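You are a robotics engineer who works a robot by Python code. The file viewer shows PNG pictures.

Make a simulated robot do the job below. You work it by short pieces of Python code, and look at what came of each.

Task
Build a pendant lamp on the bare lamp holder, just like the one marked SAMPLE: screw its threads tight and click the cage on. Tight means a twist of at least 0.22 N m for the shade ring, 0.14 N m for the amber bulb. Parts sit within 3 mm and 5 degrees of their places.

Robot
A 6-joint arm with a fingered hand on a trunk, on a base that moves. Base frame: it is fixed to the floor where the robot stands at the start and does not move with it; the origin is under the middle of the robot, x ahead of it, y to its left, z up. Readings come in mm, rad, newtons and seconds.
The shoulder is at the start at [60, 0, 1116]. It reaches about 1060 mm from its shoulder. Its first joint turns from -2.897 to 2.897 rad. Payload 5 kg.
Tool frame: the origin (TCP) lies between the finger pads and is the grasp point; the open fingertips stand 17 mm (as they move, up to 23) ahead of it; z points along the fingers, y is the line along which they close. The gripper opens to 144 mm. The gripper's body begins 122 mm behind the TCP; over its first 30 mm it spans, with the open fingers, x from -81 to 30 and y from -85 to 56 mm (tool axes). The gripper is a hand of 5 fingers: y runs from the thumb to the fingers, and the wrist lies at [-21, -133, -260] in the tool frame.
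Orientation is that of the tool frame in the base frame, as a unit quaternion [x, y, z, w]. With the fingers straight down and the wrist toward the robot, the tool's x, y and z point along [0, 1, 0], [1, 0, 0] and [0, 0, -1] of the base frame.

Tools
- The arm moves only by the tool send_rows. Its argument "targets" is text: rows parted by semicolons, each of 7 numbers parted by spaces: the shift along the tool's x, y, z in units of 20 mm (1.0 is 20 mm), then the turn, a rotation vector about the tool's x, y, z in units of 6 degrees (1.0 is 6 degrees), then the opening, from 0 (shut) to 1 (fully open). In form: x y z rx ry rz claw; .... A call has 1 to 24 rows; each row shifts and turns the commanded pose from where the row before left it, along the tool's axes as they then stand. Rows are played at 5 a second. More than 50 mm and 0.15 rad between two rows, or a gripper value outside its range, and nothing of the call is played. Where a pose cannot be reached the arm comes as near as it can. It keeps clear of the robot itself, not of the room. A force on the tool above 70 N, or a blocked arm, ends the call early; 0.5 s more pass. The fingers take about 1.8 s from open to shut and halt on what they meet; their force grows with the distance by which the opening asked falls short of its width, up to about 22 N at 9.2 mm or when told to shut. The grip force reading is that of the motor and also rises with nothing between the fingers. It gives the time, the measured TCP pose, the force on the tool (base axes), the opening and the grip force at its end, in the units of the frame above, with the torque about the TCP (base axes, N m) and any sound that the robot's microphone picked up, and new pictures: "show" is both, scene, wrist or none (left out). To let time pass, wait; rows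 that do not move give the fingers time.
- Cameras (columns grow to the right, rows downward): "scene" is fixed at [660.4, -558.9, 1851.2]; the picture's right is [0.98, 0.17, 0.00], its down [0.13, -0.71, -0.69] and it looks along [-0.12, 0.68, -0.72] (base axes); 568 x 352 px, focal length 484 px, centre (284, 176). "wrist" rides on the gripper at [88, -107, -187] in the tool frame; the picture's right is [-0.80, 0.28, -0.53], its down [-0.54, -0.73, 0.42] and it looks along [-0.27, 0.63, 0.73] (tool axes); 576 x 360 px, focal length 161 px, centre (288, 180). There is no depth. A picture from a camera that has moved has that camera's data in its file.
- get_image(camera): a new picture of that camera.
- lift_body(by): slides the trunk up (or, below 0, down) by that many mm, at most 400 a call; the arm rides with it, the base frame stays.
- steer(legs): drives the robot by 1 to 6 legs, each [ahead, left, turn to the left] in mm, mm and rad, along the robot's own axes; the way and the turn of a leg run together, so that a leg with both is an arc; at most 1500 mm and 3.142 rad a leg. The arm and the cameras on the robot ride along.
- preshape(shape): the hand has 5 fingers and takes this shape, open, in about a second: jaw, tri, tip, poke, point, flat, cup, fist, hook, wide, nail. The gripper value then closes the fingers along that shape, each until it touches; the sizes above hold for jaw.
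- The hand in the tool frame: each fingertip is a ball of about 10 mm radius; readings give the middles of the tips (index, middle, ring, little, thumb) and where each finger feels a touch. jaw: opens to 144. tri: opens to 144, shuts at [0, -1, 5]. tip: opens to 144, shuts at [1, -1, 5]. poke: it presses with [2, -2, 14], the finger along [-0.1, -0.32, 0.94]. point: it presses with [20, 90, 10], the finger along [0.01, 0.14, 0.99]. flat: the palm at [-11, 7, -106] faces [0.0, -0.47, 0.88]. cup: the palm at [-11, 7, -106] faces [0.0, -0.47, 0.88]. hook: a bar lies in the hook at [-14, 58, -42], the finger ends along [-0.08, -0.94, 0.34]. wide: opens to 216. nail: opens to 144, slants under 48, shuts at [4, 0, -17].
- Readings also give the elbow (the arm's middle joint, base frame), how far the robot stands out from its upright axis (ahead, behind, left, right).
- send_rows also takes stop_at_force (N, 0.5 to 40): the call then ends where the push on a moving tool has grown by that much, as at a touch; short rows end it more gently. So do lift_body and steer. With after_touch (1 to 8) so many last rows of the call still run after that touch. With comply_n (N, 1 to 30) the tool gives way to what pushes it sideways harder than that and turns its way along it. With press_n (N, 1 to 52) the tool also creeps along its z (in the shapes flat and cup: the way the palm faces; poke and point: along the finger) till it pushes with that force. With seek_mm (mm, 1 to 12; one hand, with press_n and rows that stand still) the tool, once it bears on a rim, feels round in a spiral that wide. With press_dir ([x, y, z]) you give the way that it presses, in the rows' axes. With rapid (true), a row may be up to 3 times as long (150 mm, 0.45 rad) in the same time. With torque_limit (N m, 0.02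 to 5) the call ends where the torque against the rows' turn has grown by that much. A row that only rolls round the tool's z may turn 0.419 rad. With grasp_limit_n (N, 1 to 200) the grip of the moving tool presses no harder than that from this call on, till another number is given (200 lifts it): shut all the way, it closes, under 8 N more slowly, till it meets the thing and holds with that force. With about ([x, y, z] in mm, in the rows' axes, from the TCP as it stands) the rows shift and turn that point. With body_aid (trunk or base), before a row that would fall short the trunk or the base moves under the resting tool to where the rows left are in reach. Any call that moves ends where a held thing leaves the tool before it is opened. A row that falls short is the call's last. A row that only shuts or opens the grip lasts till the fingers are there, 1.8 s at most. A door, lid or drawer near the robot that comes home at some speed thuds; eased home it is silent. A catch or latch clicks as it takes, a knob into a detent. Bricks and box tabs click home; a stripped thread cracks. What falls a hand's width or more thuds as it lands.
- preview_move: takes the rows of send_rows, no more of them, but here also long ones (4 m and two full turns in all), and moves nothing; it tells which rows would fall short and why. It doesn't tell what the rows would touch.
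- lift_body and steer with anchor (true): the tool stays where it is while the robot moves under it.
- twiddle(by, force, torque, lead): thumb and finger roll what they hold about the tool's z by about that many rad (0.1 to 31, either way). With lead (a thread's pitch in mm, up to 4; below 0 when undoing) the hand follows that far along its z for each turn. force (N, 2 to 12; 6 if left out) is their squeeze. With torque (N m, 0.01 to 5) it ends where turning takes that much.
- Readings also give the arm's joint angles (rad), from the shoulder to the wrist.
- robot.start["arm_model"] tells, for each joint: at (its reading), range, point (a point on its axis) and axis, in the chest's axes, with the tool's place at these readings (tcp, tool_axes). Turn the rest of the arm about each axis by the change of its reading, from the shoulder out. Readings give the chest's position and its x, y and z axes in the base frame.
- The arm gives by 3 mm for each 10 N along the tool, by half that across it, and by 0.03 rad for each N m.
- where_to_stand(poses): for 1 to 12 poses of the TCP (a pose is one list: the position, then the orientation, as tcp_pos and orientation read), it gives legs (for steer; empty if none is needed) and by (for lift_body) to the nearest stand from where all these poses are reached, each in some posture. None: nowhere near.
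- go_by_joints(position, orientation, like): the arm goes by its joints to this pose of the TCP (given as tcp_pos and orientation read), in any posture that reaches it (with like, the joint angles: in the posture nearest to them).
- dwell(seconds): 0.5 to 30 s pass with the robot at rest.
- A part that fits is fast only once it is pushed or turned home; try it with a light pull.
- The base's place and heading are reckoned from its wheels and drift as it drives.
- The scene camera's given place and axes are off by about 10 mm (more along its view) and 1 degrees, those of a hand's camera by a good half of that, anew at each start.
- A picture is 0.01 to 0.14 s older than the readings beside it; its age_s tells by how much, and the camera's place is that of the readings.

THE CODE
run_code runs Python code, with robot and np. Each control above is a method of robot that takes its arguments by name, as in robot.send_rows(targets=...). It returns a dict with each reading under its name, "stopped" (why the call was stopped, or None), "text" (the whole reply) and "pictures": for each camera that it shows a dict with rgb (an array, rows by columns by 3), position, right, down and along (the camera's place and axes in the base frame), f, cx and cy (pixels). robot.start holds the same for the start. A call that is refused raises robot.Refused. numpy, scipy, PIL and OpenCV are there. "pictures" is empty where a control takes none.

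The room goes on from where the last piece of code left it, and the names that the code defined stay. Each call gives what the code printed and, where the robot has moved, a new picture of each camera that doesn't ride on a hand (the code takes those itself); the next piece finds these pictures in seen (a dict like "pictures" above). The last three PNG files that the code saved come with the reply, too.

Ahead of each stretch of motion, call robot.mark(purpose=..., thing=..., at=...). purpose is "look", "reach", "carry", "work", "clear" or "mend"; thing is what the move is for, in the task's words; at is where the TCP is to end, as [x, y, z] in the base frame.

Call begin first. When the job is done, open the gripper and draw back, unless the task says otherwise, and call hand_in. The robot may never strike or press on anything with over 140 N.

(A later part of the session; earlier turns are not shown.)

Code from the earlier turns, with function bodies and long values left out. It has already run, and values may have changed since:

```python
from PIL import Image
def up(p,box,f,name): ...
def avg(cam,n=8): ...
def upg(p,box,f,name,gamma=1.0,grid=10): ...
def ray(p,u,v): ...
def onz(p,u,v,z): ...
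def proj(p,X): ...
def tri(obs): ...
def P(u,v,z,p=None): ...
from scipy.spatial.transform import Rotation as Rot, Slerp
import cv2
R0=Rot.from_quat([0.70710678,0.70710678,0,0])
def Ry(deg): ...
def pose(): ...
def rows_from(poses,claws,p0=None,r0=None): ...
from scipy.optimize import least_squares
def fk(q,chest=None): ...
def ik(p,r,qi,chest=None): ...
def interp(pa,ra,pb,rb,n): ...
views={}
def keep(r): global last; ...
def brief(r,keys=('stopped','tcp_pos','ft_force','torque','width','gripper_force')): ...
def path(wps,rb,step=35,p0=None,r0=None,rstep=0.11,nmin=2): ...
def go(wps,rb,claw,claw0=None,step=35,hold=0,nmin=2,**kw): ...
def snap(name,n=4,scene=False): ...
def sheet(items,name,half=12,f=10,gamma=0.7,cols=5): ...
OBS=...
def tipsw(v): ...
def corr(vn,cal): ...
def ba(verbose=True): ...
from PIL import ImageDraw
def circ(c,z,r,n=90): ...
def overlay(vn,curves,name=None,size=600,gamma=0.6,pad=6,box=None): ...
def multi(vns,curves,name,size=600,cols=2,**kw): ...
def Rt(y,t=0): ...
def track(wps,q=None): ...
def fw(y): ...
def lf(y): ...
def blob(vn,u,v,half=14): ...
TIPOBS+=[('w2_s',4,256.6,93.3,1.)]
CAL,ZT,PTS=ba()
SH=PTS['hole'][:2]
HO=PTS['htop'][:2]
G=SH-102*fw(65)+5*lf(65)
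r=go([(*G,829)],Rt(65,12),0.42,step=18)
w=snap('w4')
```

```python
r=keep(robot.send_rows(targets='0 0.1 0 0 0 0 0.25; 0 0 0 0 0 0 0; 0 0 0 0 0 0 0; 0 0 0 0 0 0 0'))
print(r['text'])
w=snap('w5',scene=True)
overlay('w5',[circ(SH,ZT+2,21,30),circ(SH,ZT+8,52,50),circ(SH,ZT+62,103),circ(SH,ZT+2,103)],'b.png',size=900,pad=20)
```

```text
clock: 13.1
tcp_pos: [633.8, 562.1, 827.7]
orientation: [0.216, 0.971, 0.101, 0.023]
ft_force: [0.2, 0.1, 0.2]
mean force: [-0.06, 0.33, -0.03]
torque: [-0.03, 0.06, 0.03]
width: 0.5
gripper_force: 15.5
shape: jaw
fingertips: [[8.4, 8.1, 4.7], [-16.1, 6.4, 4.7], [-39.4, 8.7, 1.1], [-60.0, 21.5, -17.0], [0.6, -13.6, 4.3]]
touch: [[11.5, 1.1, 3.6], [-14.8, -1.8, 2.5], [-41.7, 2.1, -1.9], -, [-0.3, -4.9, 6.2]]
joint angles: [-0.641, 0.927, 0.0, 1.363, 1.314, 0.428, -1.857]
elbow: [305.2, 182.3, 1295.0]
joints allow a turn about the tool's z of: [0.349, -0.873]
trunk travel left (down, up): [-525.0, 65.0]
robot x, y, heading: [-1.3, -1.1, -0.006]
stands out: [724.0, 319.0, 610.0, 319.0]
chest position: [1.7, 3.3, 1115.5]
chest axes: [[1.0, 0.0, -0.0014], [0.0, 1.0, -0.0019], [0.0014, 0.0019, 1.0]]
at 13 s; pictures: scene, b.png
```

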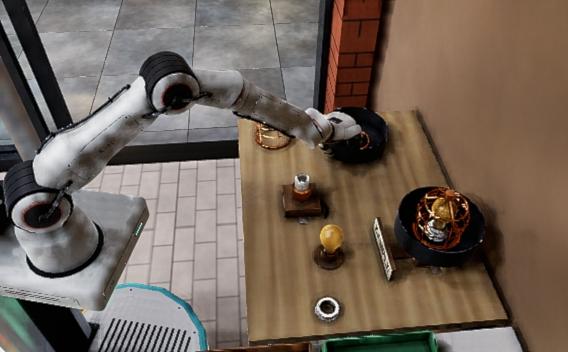

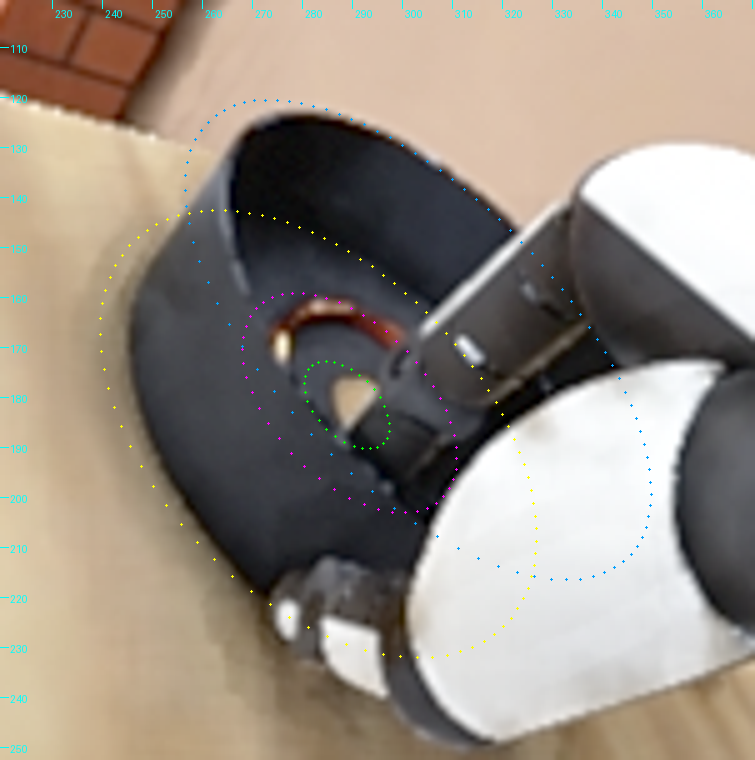

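```python
robot.mark(purpose='carry',thing='shade',at=[*(HO-102*fw(65)).round(1),907])
p,rr=pose()
r=go([p+[0,0,45]],rr,0,step=8,hold=3)
print(r['text'])
w=snap('w6',scene=True)
upg(w,(200,90,380,270),6,'a.png',0.6)
upg(views['w6_s'],(290,80,410,180),9,'b.png',0.6)
```

```text
{'stopped': None, 'tcp_pos': [633.5, 561.4, 871.5], 'ft_force': [0.1, -1.2, -2.7], 'torque': [-0.23, 0.22, 0.0], 'width': 2.0, 'gripper_force': 21.7} rpy [  0.08 -11.98  64.91]
clock: 15.4
tcp_pos: [633.5, 561.4, 871.5]
orientation: [0.216, 0.971, 0.102, 0.022]
ft_force: [0.1, -1.2, -2.7]
mean force: [0.01, -0.2, -3.3]
torque: [-0.23, 0.22, 0.0]
width: 2.0
gripper_force: 21.7
shape: jaw
fingertips: [[7.0, 7.7, 5.5], [-15.2, 6.4, 3.7], [-39.0, 7.8, 0.4], [-59.9, 21.6, -18.6], [0.7, -12.6, 2.9]]
touch: [[12.0, 2.6, 3.2], [-14.4, -1.4, 2.2], [-41.7, 0.8, -2.8], [-61.6, 15.8, -19.9], [-0.2, -4.5, 5.5]]
joint angles: [-0.639, 0.85, 0.0, 1.377, 1.152, 0.447, -1.693]
elbow: [292.0, 175.7, 1320.5]
joints allow a turn about the tool's z of: [0.349, -1.047]
trunk travel left (down, up): [-525.0, 65.0]
robot x, y, heading: [-1.3, -1.1, -0.006]
stands out: [725.0, 319.0, 610.0, 319.0]
chest position: [1.7, 3.3, 1115.5]
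chest axes: [[1.0, 0.0, -0.0015], [0.0, 1.0, -0.0019], [0.0015, 0.0019, 1.0]]
at 15 s; pictures: scene, a.png, b.png
```

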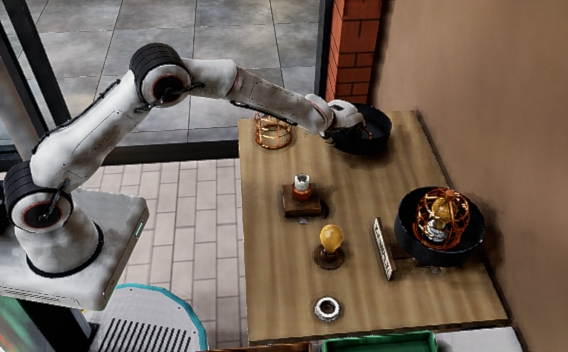

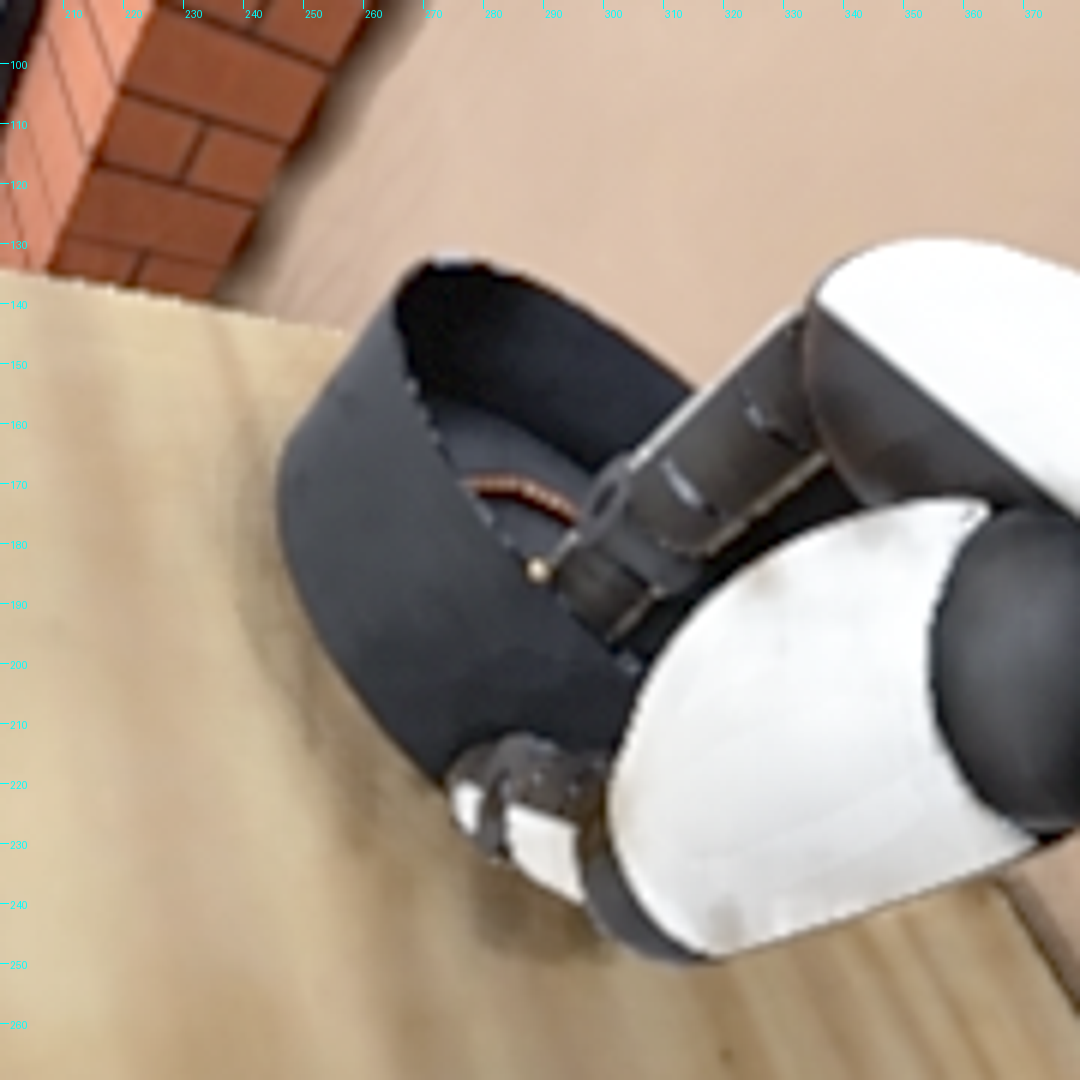

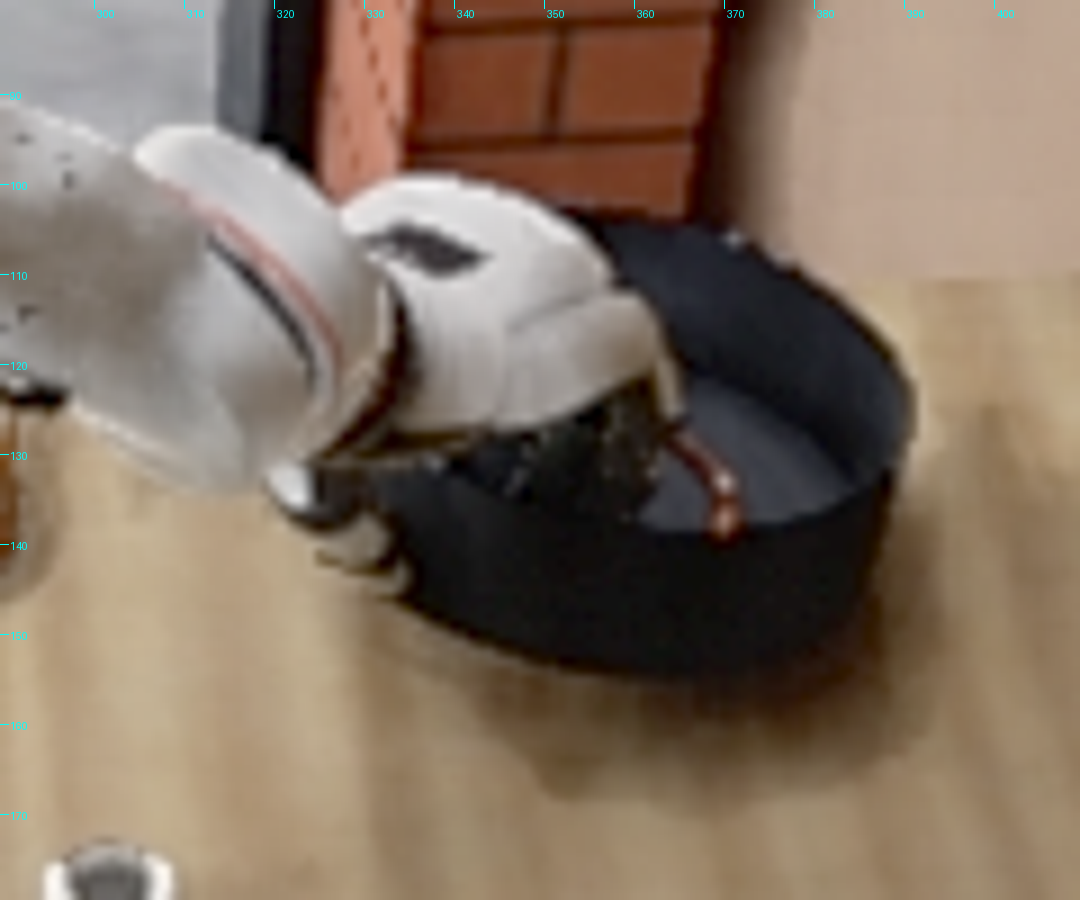

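```python
from scipy.ndimage import map_coordinates
def frame(n):
    n=np.array(n,float)/np.linalg.norm(n); a=np.cross([0,1,0],n);a/=np.linalg.norm(a); return a,np.cross(n,a),n
def circ3(c,n,h,r,N=120):
    a,b,n=frame(n); t=np.linspace(0,2*np.pi,N,endpoint=False)
    return np.array(c)+n*h+r*(np.outer(np.cos(t),a)+np.outer(np.sin(t),b))
def hull(uv):
    h=cv2.convexHull(uv.astype(np.float32),returnPoints=False)[:,0]; return uv[h]
def sdist(poly,pts):
    A=poly;B=np.roll(poly,-1,0);D=B-A;L=np.maximum((D**2).sum(1),1e-12)
    t=np.clip(((pts[:,None]-A)*D).sum(2)/L,0,1); Q=A+t[...,None]*D; E=pts[:,None]-Q; d=np.linalg.norm(E,axis=2); j=d.argmin(1); i=np.arange(len(pts))
    area=np.sum(A[:,0]*B[:,1]-A[:,1]*B[:,0])
    sg=np.sign(D[j,1]*E[i,j,0]-D[j,0]*E[i,j,1])*np.sign(area)
    return d[i,j]*sg
def resample(poly,step=1.5):
    Pp=np.vstack([poly,poly[:1]]);s=np.r_[0,np.cumsum(np.linalg.norm(np.diff(Pp,axis=0),axis=1))]
    t=np.arange(0,s[-1],step);f=lambda t:np.c_[np.interp(t%s[-1],s,Pp[:,0]),np.interp(t%s[-1],s,Pp[:,1])]
    X=f(t);T=f(t+.7)-f(t-.7);N=np.c_[T[:,1],-T[:,0]];N/=np.linalg.norm(N,axis=1)[:,None]
    if ((X-X.mean(0))*N).sum()<0:N=-N
    return X,N
def edges(vn,poly,rng=3,pol=1,mincon=12,chan=None,ok=None,step=1.5):
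    a=views[vn]['rgb'].astype(float); g=a.mean(2) if chan is None else chan(a)
    X,N=resample(poly,step);s=np.arange(-rng-1,rng+1.01,.1);out=[]
    for x,n in zip(X,N):
        if ok is not None and not ok(*(x-.5)): continue
        q=x-.5+s[:,None]*n
        if q[:,0].min()<1 or q[:,1].min()<1 or q[:,0].max()>g.shape[1]-2 or q[:,1].max()>g.shape[0]-2: continue
        x0,y0=np.maximum(q.min(0).astype(int)-4,0);x1,y1=q.max(0).astype(int)+6
        v=map_coordinates(g[y0:y1,x0:x1],[q[:,1]-y0,q[:,0]-x0],order=3,mode='nearest'); d=(v[10:]-v[:-10]); d=d*pol if pol else np.abs(d); j=d[5:-5].argmax()+5
        if d[j]>mincon and 5<j<len(d)-6: out.append(x+n*s[j+5])
    return np.array(out).reshape(-1,2)
def shade_sil(C,c,n,R,H): return hull(proj(C,np.vstack([circ3(c,n,0,R),circ3(c,n,H,R)])))
def showpts(vn,curves,pts,size=700,gamma=.6,pad=8):
    C=corr(vn,CAL); al=np.vstack([proj(C,c) for c in curves]); lo=np.floor(al.min(0)-pad).astype(int);hi=np.ceil(al.max(0)+pad).astype(int);box=(lo[0],lo[1],hi[0],hi[1])
    im=overlay(vn,curves,size=size,box=box,gamma=gamma);f=im.width/(box[2]-box[0]);d=ImageDraw.Draw(im)
    for u,v in pts:
        X,Y=(u-box[0])*f,(v-box[1])*f; d.rectangle([X-1.5,Y-1.5,X+1.5,Y+1.5],fill=(255,0,0))
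    return im
def tile(ims,name,cols=2):
    W=max(i.width for i in ims);H=max(i.height for i in ims)
    S=Image.new('RGB',(W*min(cols,len(ims)),H*((len(ims)+cols-1)//cols)))
    for i,im in enumerate(ims): S.paste(im,((i%cols)*W,(i//cols)*H))
    S.save(name)
oks={'w0_s':None,'w2':lambda u,v:not(u>305 and v>195),'w3':lambda u,v:(u<296 and v<170) or (u<262),'w4':lambda u,v:(u<318 and v<150) or (u<297 and v>140)}
up_=np.array([0,0,1.])
E={vn:edges(vn,shade_sil(corr(vn,CAL),[*SH,ZT],up_,103,62),ok=ok) for vn,ok in oks.items()}
def f(x): return np.concatenate([sdist(shade_sil(corr(vn,CAL),x[:3],up_,x[3],x[4]),e) for vn,e in E.items()])
s=least_squares(f,[*SH,ZT,103,62],loss='soft_l1',f_scale=.4,diff_step=1e-4);print(s.x.round(1),np.std(s.fun))
SR,SHH=s.x[3:5];c0=s.x[:3]
tile([showpts(vn,[circ3(c0,up_,0,SR),circ3(c0,up_,SHH,SR)],e,600) for vn,e in E.items()],'a.png')
```

```text
[679.1 652.3 798.2 105.1  62.3] 0.6243650935846587
at 15 s; pictures: a.png
```

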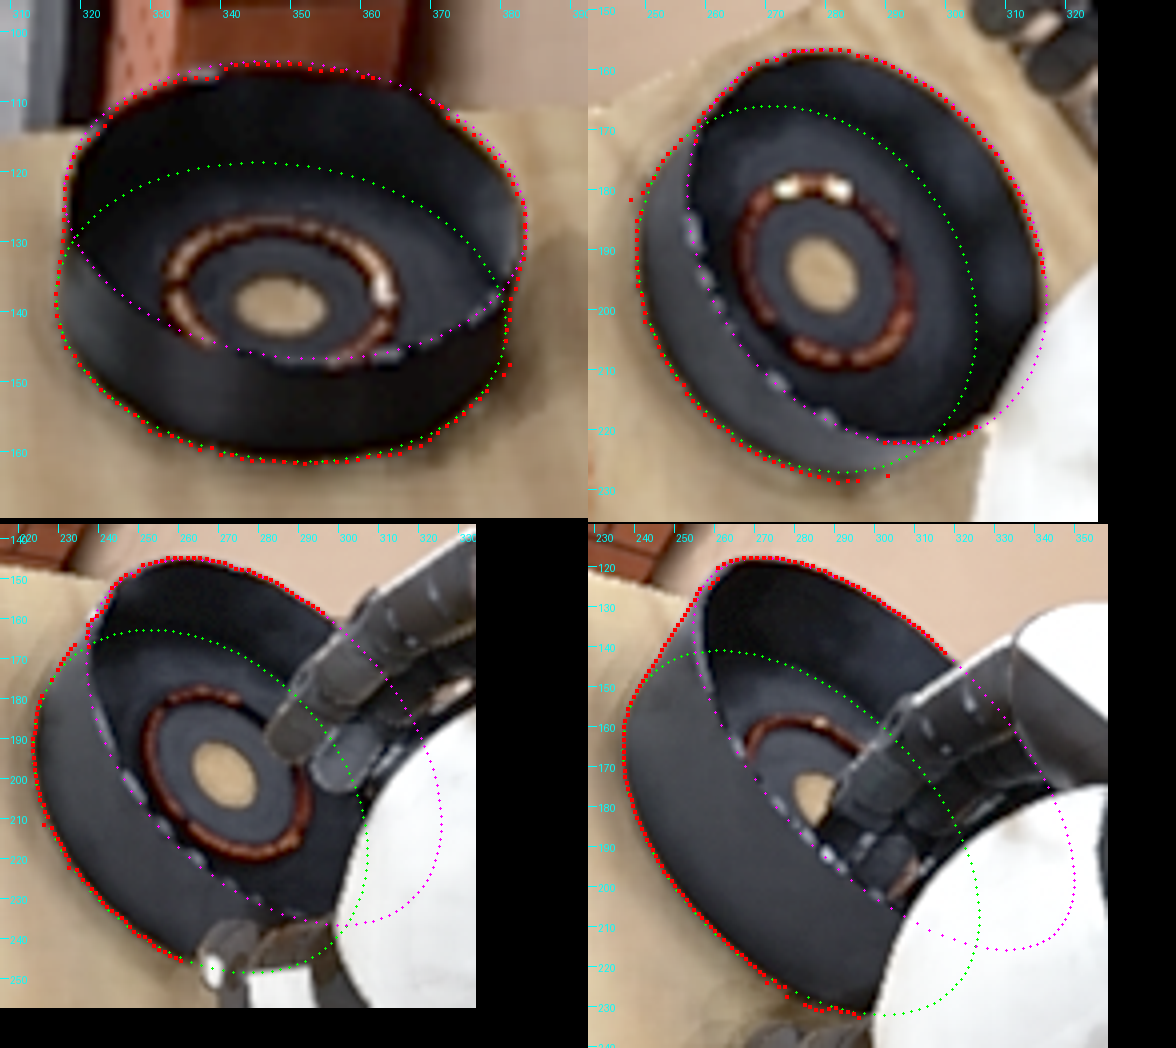

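```python
def fit_shade(oks,c,n,extra=None,iters=4,name='a.png'):
    x=np.r_[c,np.array(n[:2])/n[2]*100]
    un=lambda x:np.r_[x[3:5]/100,1]/np.linalg.norm(np.r_[x[3:5]/100,1])
    for it in range(iters):
        E={vn:edges(vn,shade_sil(corr(vn,CAL),x[:3],un(x),SR,SHH),ok=ok,rng=6 if it<2 else 2.5) for vn,ok in oks.items()}
        def f(x):
            res=[sdist(shade_sil(corr(vn,CAL),x[:3],un(x),SR,SHH),e) for vn,e in E.items()]
            for vn,h,r_,pts in (extra or []):
                res.append(sdist(hull(proj(corr(vn,CAL),circ3(x[:3],un(x),h,r_))),np.array(pts)+.5))
            return np.concatenate(res)
        s=least_squares(f,x,loss='soft_l1',f_scale=.4);x=s.x
    c,n=x[:3],un(x)
    print('c',c.round(1),'n',n.round(3),'tilt',np.degrees(np.arccos(n[2])).round(1),'rms',np.std(s.fun).round(2),'sd',(np.sqrt(np.diag(np.linalg.inv(s.jac.T@s.jac)))*.5).round(2))
    p,rr=views[list(oks)[0]]['tcp']; print('in tool',rr.inv().apply(c-p).round(1),rr.inv().apply(n).round(3))
    tile([showpts(vn,[circ3(c,n,0,SR),circ3(c,n,SHH,SR),circ3(c,n,8,52,60),circ3(c,n,2,21,30)],e,750) for vn,e in E.items()],name)
    return c,n
n0=np.r_[.15*fw(55),1]
c6,n6=fit_shade({'w6':lambda u,v:(u<314 and v<160) or (u<272),'w6_s':lambda u,v:(u>358) or (u>337 and v>140)},[686,640,826],n0)
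```

```text
c [694.5 639.1 829.7] n [0.085 0.132 0.988] tilt 9.0 rms 0.27 sd [0.48 1.15 0.98 0.44 0.47]
in tool [-22.4  85.4  60.8] [-0.02   0.357 -0.934]
at 15 s; pictures: a.png
```

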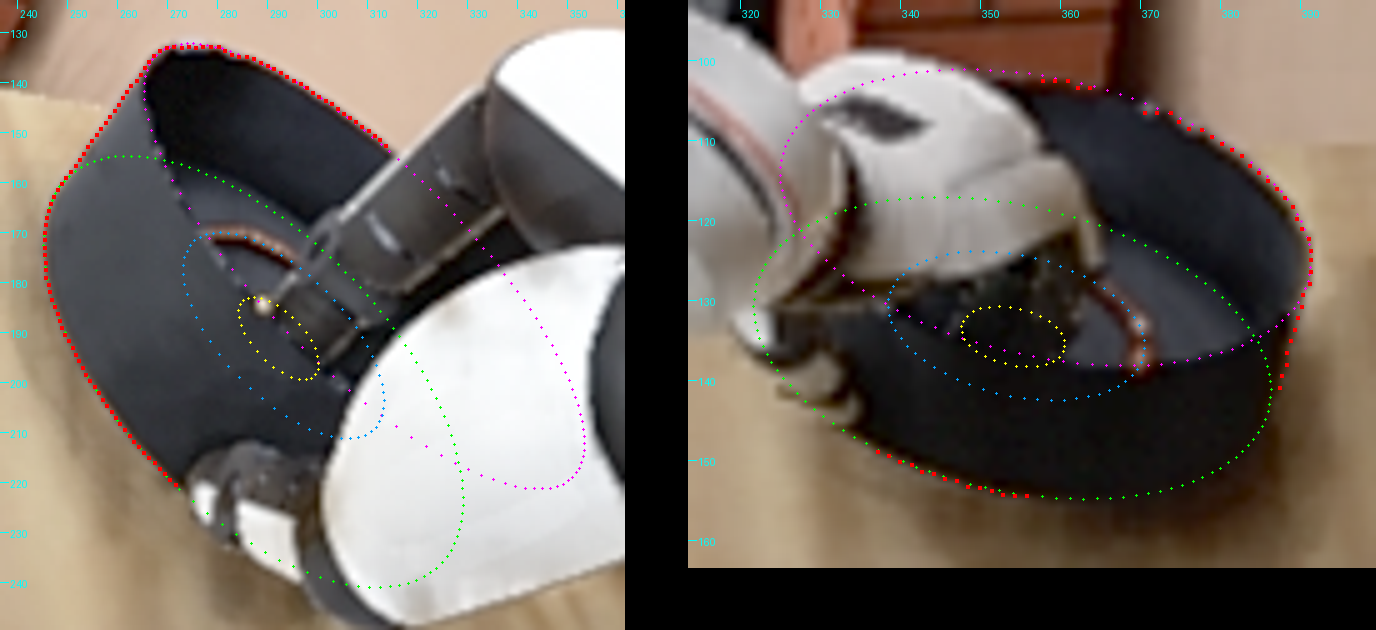

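```python
p,rr=pose(); cT=rr.inv().apply(c6-p); nT=rr.inv().apply(n6)
def level(r,nT):
    n=r.apply(nT); ax=np.cross(n,up_); return Rot.from_rotvec(ax/np.linalg.norm(ax)*np.arccos(np.clip(n[2],-1,1)))*r
RL=level(Rt(65,12),nT); print((RL*R0.inv()).as_euler('xyz',degrees=True))
def camat(p,r):
    v=views['w6'];p0,r0=v['tcp'];T=r*r0.inv()
    return dict(position=p+T.apply(v['position']-p0),right=T.apply(v['right']),down=T.apply(v['down']),along=T.apply(v['along']),f=v['f'],cx=v['cx'],cy=v['cy'])
for t,z in [(0.4,935),(0.5,940),(0.6,945),(0.7,945),(0.8,945),(1,945),(1,925)]:
    c=np.r_[c6[:2]*(1-t)+HO*t,z]; pt=c-RL.apply(cT)
    print(t,pt.round(0),proj(camat(pt,RL),[[*HO,907],[*HO,872],[*HO,830]]).round(0).tolist())
for y in (65,):
    pt=np.r_[HO,940]-RL.apply(cT)
    track([('up',p+[0,0,70],RL),('over',pt,RL),('set',pt-[0,0,68],RL)])
upg(views['w6'],(0,0,576,360),2,'a.png',0.8,grid=50)
```

```text
[ -1.23665125 -20.92298705  65.3515086 ]
0.4 [579. 440. 961.] [[271.0, 309.0], [255.0, 317.0], [239.0, 325.0]]
0.5 [566. 411. 966.] [[272.0, 281.0], [258.0, 289.0], [244.0, 299.0]]
0.6 [553. 381. 971.] [[274.0, 259.0], [261.0, 268.0], [248.0, 278.0]]
0.7 [540. 352. 971.] [[276.0, 241.0], [264.0, 250.0], [252.0, 260.0]]
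0.8 [527. 323. 971.] [[278.0, 226.0], [268.0, 235.0], [256.0, 245.0]]
1 [501. 264. 971.] [[281.0, 203.0], [272.0, 212.0], [262.0, 222.0]]
1 [501. 264. 951.] [[287.0, 197.0], [277.0, 207.0], [267.0, 217.0]]
up [-0.62  0.71  0.    1.52  1.54  0.48 -2.1 ] 0.0 46 42
over [-0.16  0.13  0.    2.35  1.42  0.9  -2.59] 0.0 88 49
set [-0.16  0.31  0.    2.36  1.59  0.94 -2.87] 0.0 89 88
at 15 s; pictures: a.png
```

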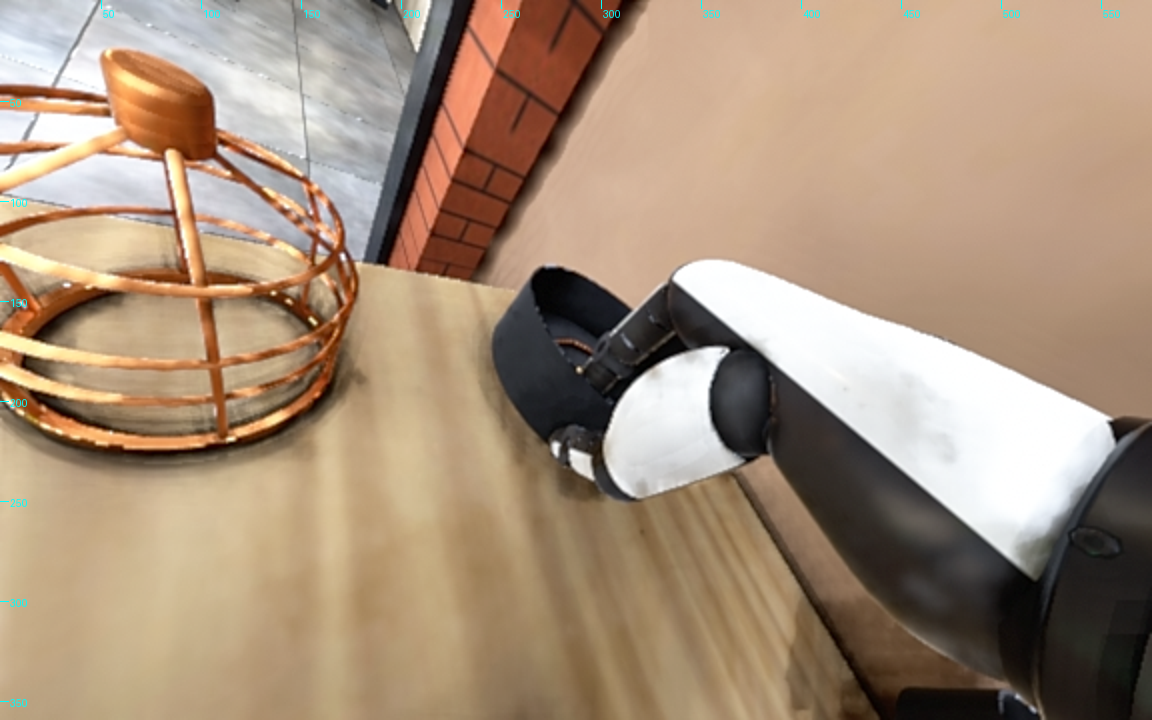

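```python
for dy in (-15,-8,0,8,15):
    Rl=Rot.from_euler('z',dy,degrees=True)*RL
    pt=np.r_[HO,940]-Rl.apply(cT);print(dy,pt.round(0))
    track([('up',p+[0,0,70],RL),('over',pt,Rl),('set',pt-[0,0,70],Rl)])
pt=np.r_[HO,940]-RL.apply(cT)
print(robot.preview_move(targets=rows_from([(p+[0,0,70],RL),(pt,RL),(pt-[0,0,72],RL)],[0,0,0]))['text'])
```

```text
-15 [482. 284. 966.]
up [-0.62  0.71  0.    1.52  1.54  0.48 -2.1 ] 0.0 46 42
over [-0.34 -0.01  0.    2.51  2.01  0.61 -2.71] 0.0 58 47
set [-0.34  0.21  0.    2.52  2.21  0.79 -3.05] 0.0 74 59
-8 [490. 274. 966.]
up [-0.62  0.71  0.    1.52  1.54  0.48 -2.1 ] 0.0 46 42
over [-0.24  0.05  0.    2.45  1.69  0.75 -2.62] 0.0 72 48
set [-0.24  0.25  0.    2.46  1.9   0.85 -2.95] 0.0 79 72
0 [501. 264. 966.]
up [-0.62  0.71  0.    1.52  1.54  0.48 -2.1 ] 0.0 46 42
over [-0.16  0.13  0.    2.35  1.42  0.9  -2.59] 0.0 88 49
set [-0.16  0.31  0.    2.36  1.59  0.94 -2.87] 0.0 89 88
8 [513. 256. 966.]
up [-0.62  0.71  0.    1.52  1.54  0.48 -2.1 ] 0.0 46 42
over [-0.1   0.21  0.    2.23  1.19  1.05 -2.6 ] 0.0 105 51
set [-0.1   0.38  0.    2.24  1.34  1.04 -2.82] 0.0 101 101
15 [525. 251. 966.]
up [-0.62  0.71  0.    1.52  1.54  0.48 -2.1 ] 0.0 46 42
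over [-0.07  0.3   0.    2.12  1.02  1.17 -2.62] 0.0 117 52
set [-0.07  0.45  0.    2.12  1.14  1.14 -2.8 ] 0.0 112 112
every row is in reach
fingertips at the last pose, as now bent (base frame): [[499.0, 275.0, 892.0], [518.0, 264.0, 893.0], [540.0, 254.0, 898.0], [561.0, 251.0, 920.0], [497.0, 255.0, 887.0]]
at 15 s; pictures: scene
```

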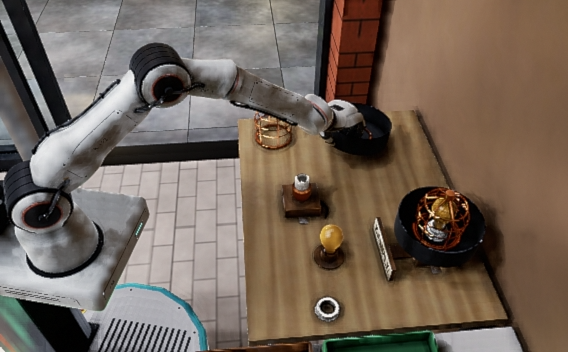

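```python
RL=Rot.from_euler('z',5,degrees=True)*RL
t=0.66;c=np.r_[c6[:2]*(1-t)+HO*t,940]; pt=c-RL.apply(cT)
r=go([p*0.75+pt*0.25+[0,0,45],pt],RL,0,step=22,hold=2)
print(r['text'])
w=snap('w7',scene=True)
p7,r7=pose()
upg(w,(200,100,400,300),5,'b.png',0.7)
upg(views['w7_s'],(240,80,400,230),7,'c.png',0.6)
```

```text
{'stopped': None, 'tcp_pos': [551.1, 359.2, 965.0], 'ft_force': [0.1, -0.3, -2.8], 'torque': [-0.24, 0.14, 0.04], 'width': 1.6, 'gripper_force': 22.4} rpy [ -1.21 -21.01  70.55]
clock: 19.1
tcp_pos: [551.1, 359.2, 965.0]
orientation: [0.168, 0.969, 0.178, 0.041]
ft_force: [0.1, -0.3, -2.8]
mean force: [-0.3, 0.04, -3.01]
torque: [-0.24, 0.14, 0.04]
width: 1.6
gripper_force: 22.4
shape: jaw
fingertips: [[7.0, 7.7, 5.5], [-15.2, 5.9, 4.2], [-38.5, 9.0, -0.4], [-60.2, 22.5, -16.4], [0.0, -12.1, 2.9]]
touch: [[10.4, 2.1, 3.4], [-14.5, -0.7, 1.8], [-42.2, 1.0, -2.8], [-61.9, 17.5, -21.3], [-0.9, -4.8, 5.3]]
joint angles: [-0.328, 0.33, 0.0, 2.068, 1.412, 0.833, -2.463]
elbow: [201.8, 49.9, 1436.9]
joints allow a turn about the tool's z of: [0.698, -1.047]
trunk travel left (down, up): [-525.0, 65.0]
robot x, y, heading: [-1.3, -1.1, -0.006]
stands out: [638.0, 319.0, 404.0, 319.0]
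chest position: [0.0, 1.0, 1114.9]
chest axes: [[1.0, 0.0, -0.001], [0.0, 1.0, -0.0012], [0.001, 0.0012, 1.0]]
at 19 s; pictures: scene, b.png, c.png
```

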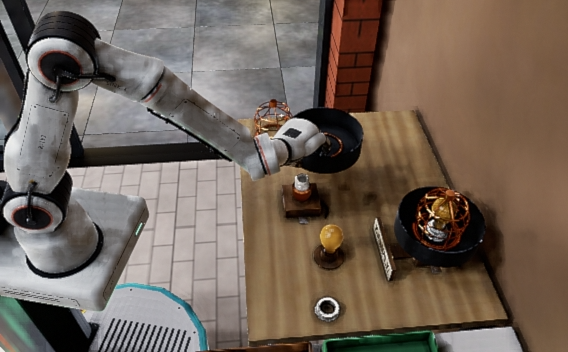

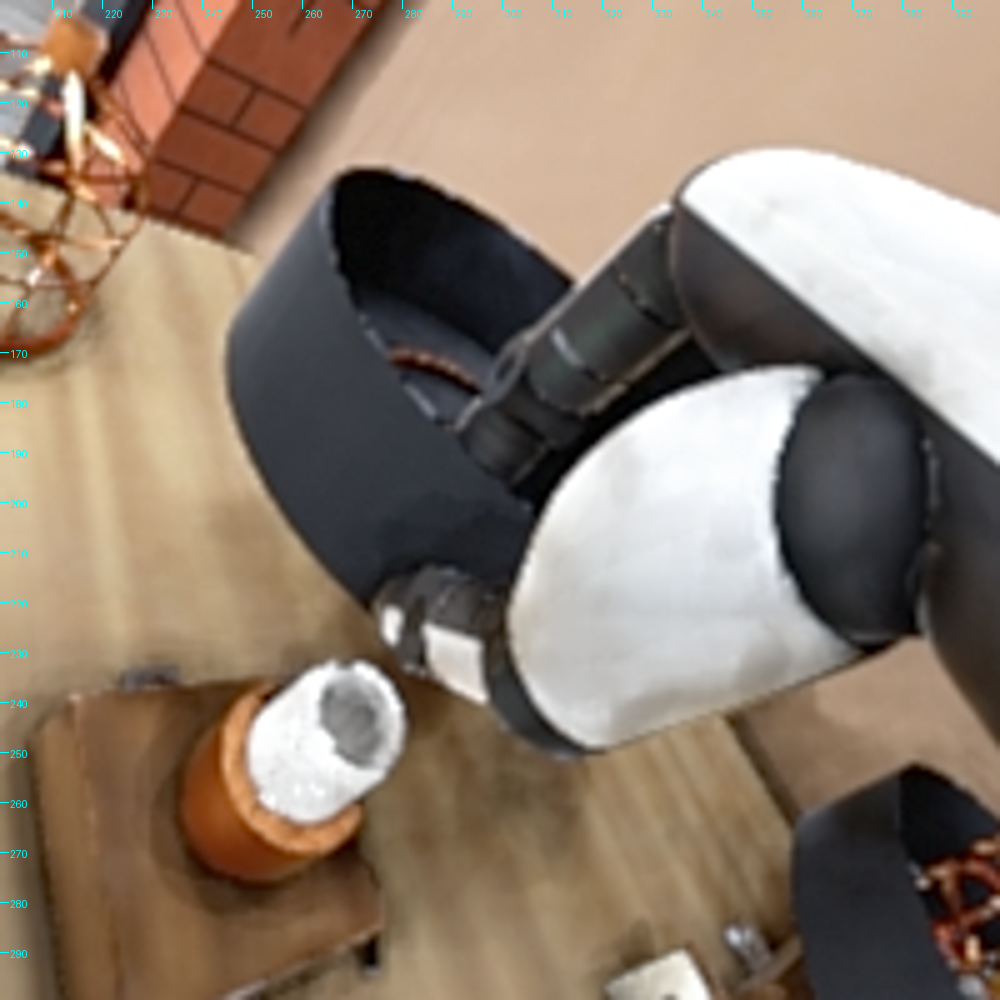

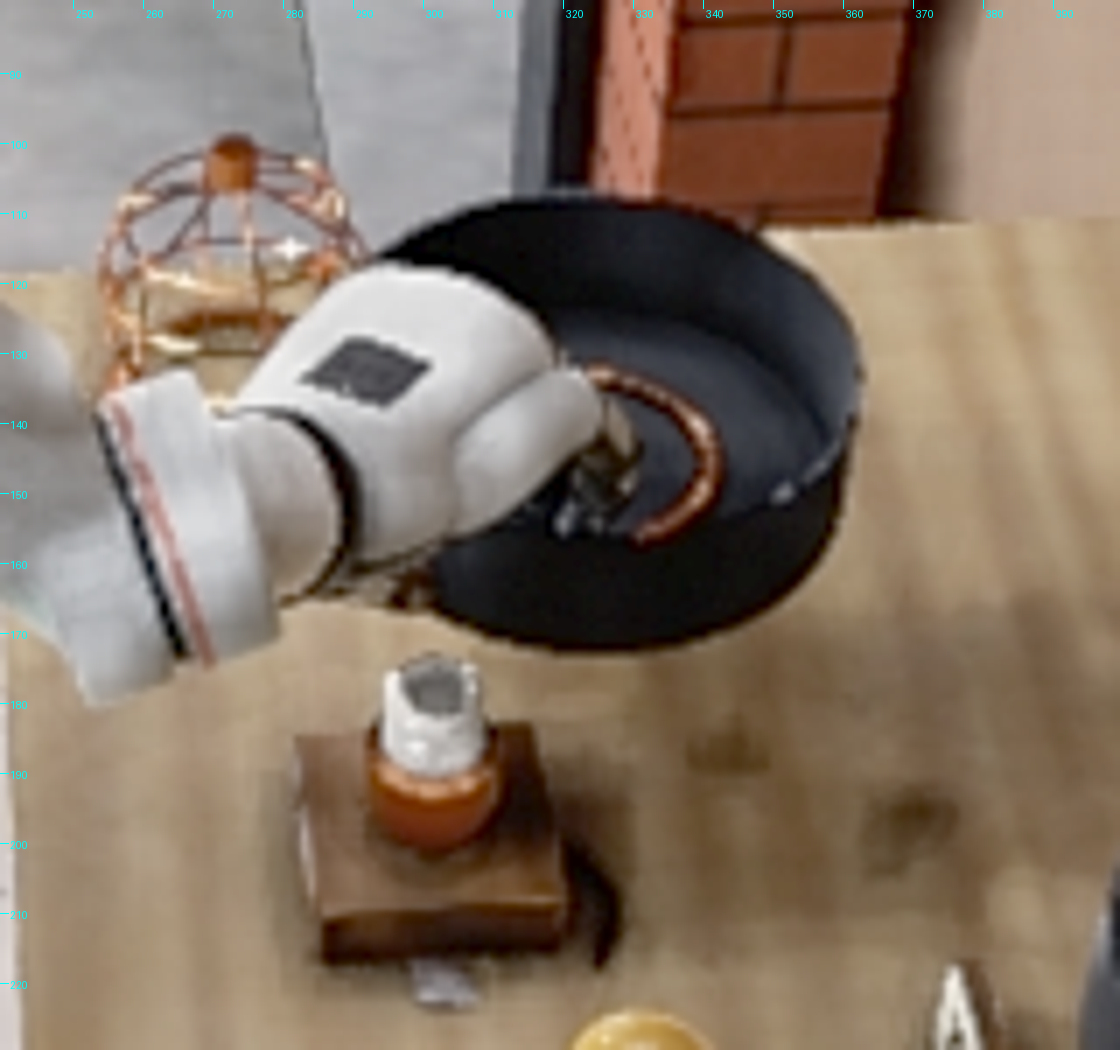

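```python
def pred(X,vns): 
    out=[]
    for vn in vns:
        C=corr(vn,CAL); u,v=proj(C,X)-.5
        if 0<u<C['rgb'].shape[1] and 0<v<C['rgb'].shape[0] and (X-C['position'])@C['along']>0: out.append((vn,u,v))
    return out
it=[(vn,u,v,'htop') for vn,u,v in pred(PTS['htop'],['w0_s','w2','w7'])]+[(vn,u,v,'blk') for vn,u,v in pred(PTS['blk_nl'],['w7'])]+[(vn,u,v,'sg') for vn,u,v in pred(PTS['sg_tl'],['w7'])]
it+=[(vn,u,v,'knob') for vn,u,v in pred(PTS['knob'],['w2','w7'])]
print(it)
sheet(it,'a.png',half=16,f=11,cols=4,gamma=1.2)
KN=PTS['knob']
multi(['w3','w6','w4','w2'],[circ(KN,KN[2],12.5,40),circ(KN,KN[2]-20,12.5,40)],'b.png',size=600,gamma=1)
multi(['w7','w2','w0_s'],[circ(HO,907.4,19.5,40),circ(HO,907.4,14,40),circ(HO,873,19.5,40),circ(HO,873,28,40),circ(HO,830.5,22,40)],'c.png',size=700,gamma=1.2)
```

```text
[('w0_s', np.float64(301.60826008012407), np.float64(177.42472120704764), 'htop'), ('w2', np.float64(328.6122149406824), np.float64(331.87671730493884), 'htop'), ('w7', np.float64(270.6217538941828), np.float64(244.16164406418073), 'htop'), ('w7', np.float64(213.22182841596532), np.float64(240.53279728308252), 'blk'), ('w7', np.float64(336.77609301848344), np.float64(289.99397212728996), 'sg'), ('w2', np.float64(215.37790306109636), np.float64(221.3431823001062), 'knob'), ('w7', np.float64(215.0943105459711), np.float64(108.26588763654028), 'knob')]
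at 19 s; pictures: a.png, b.png, c.png
```

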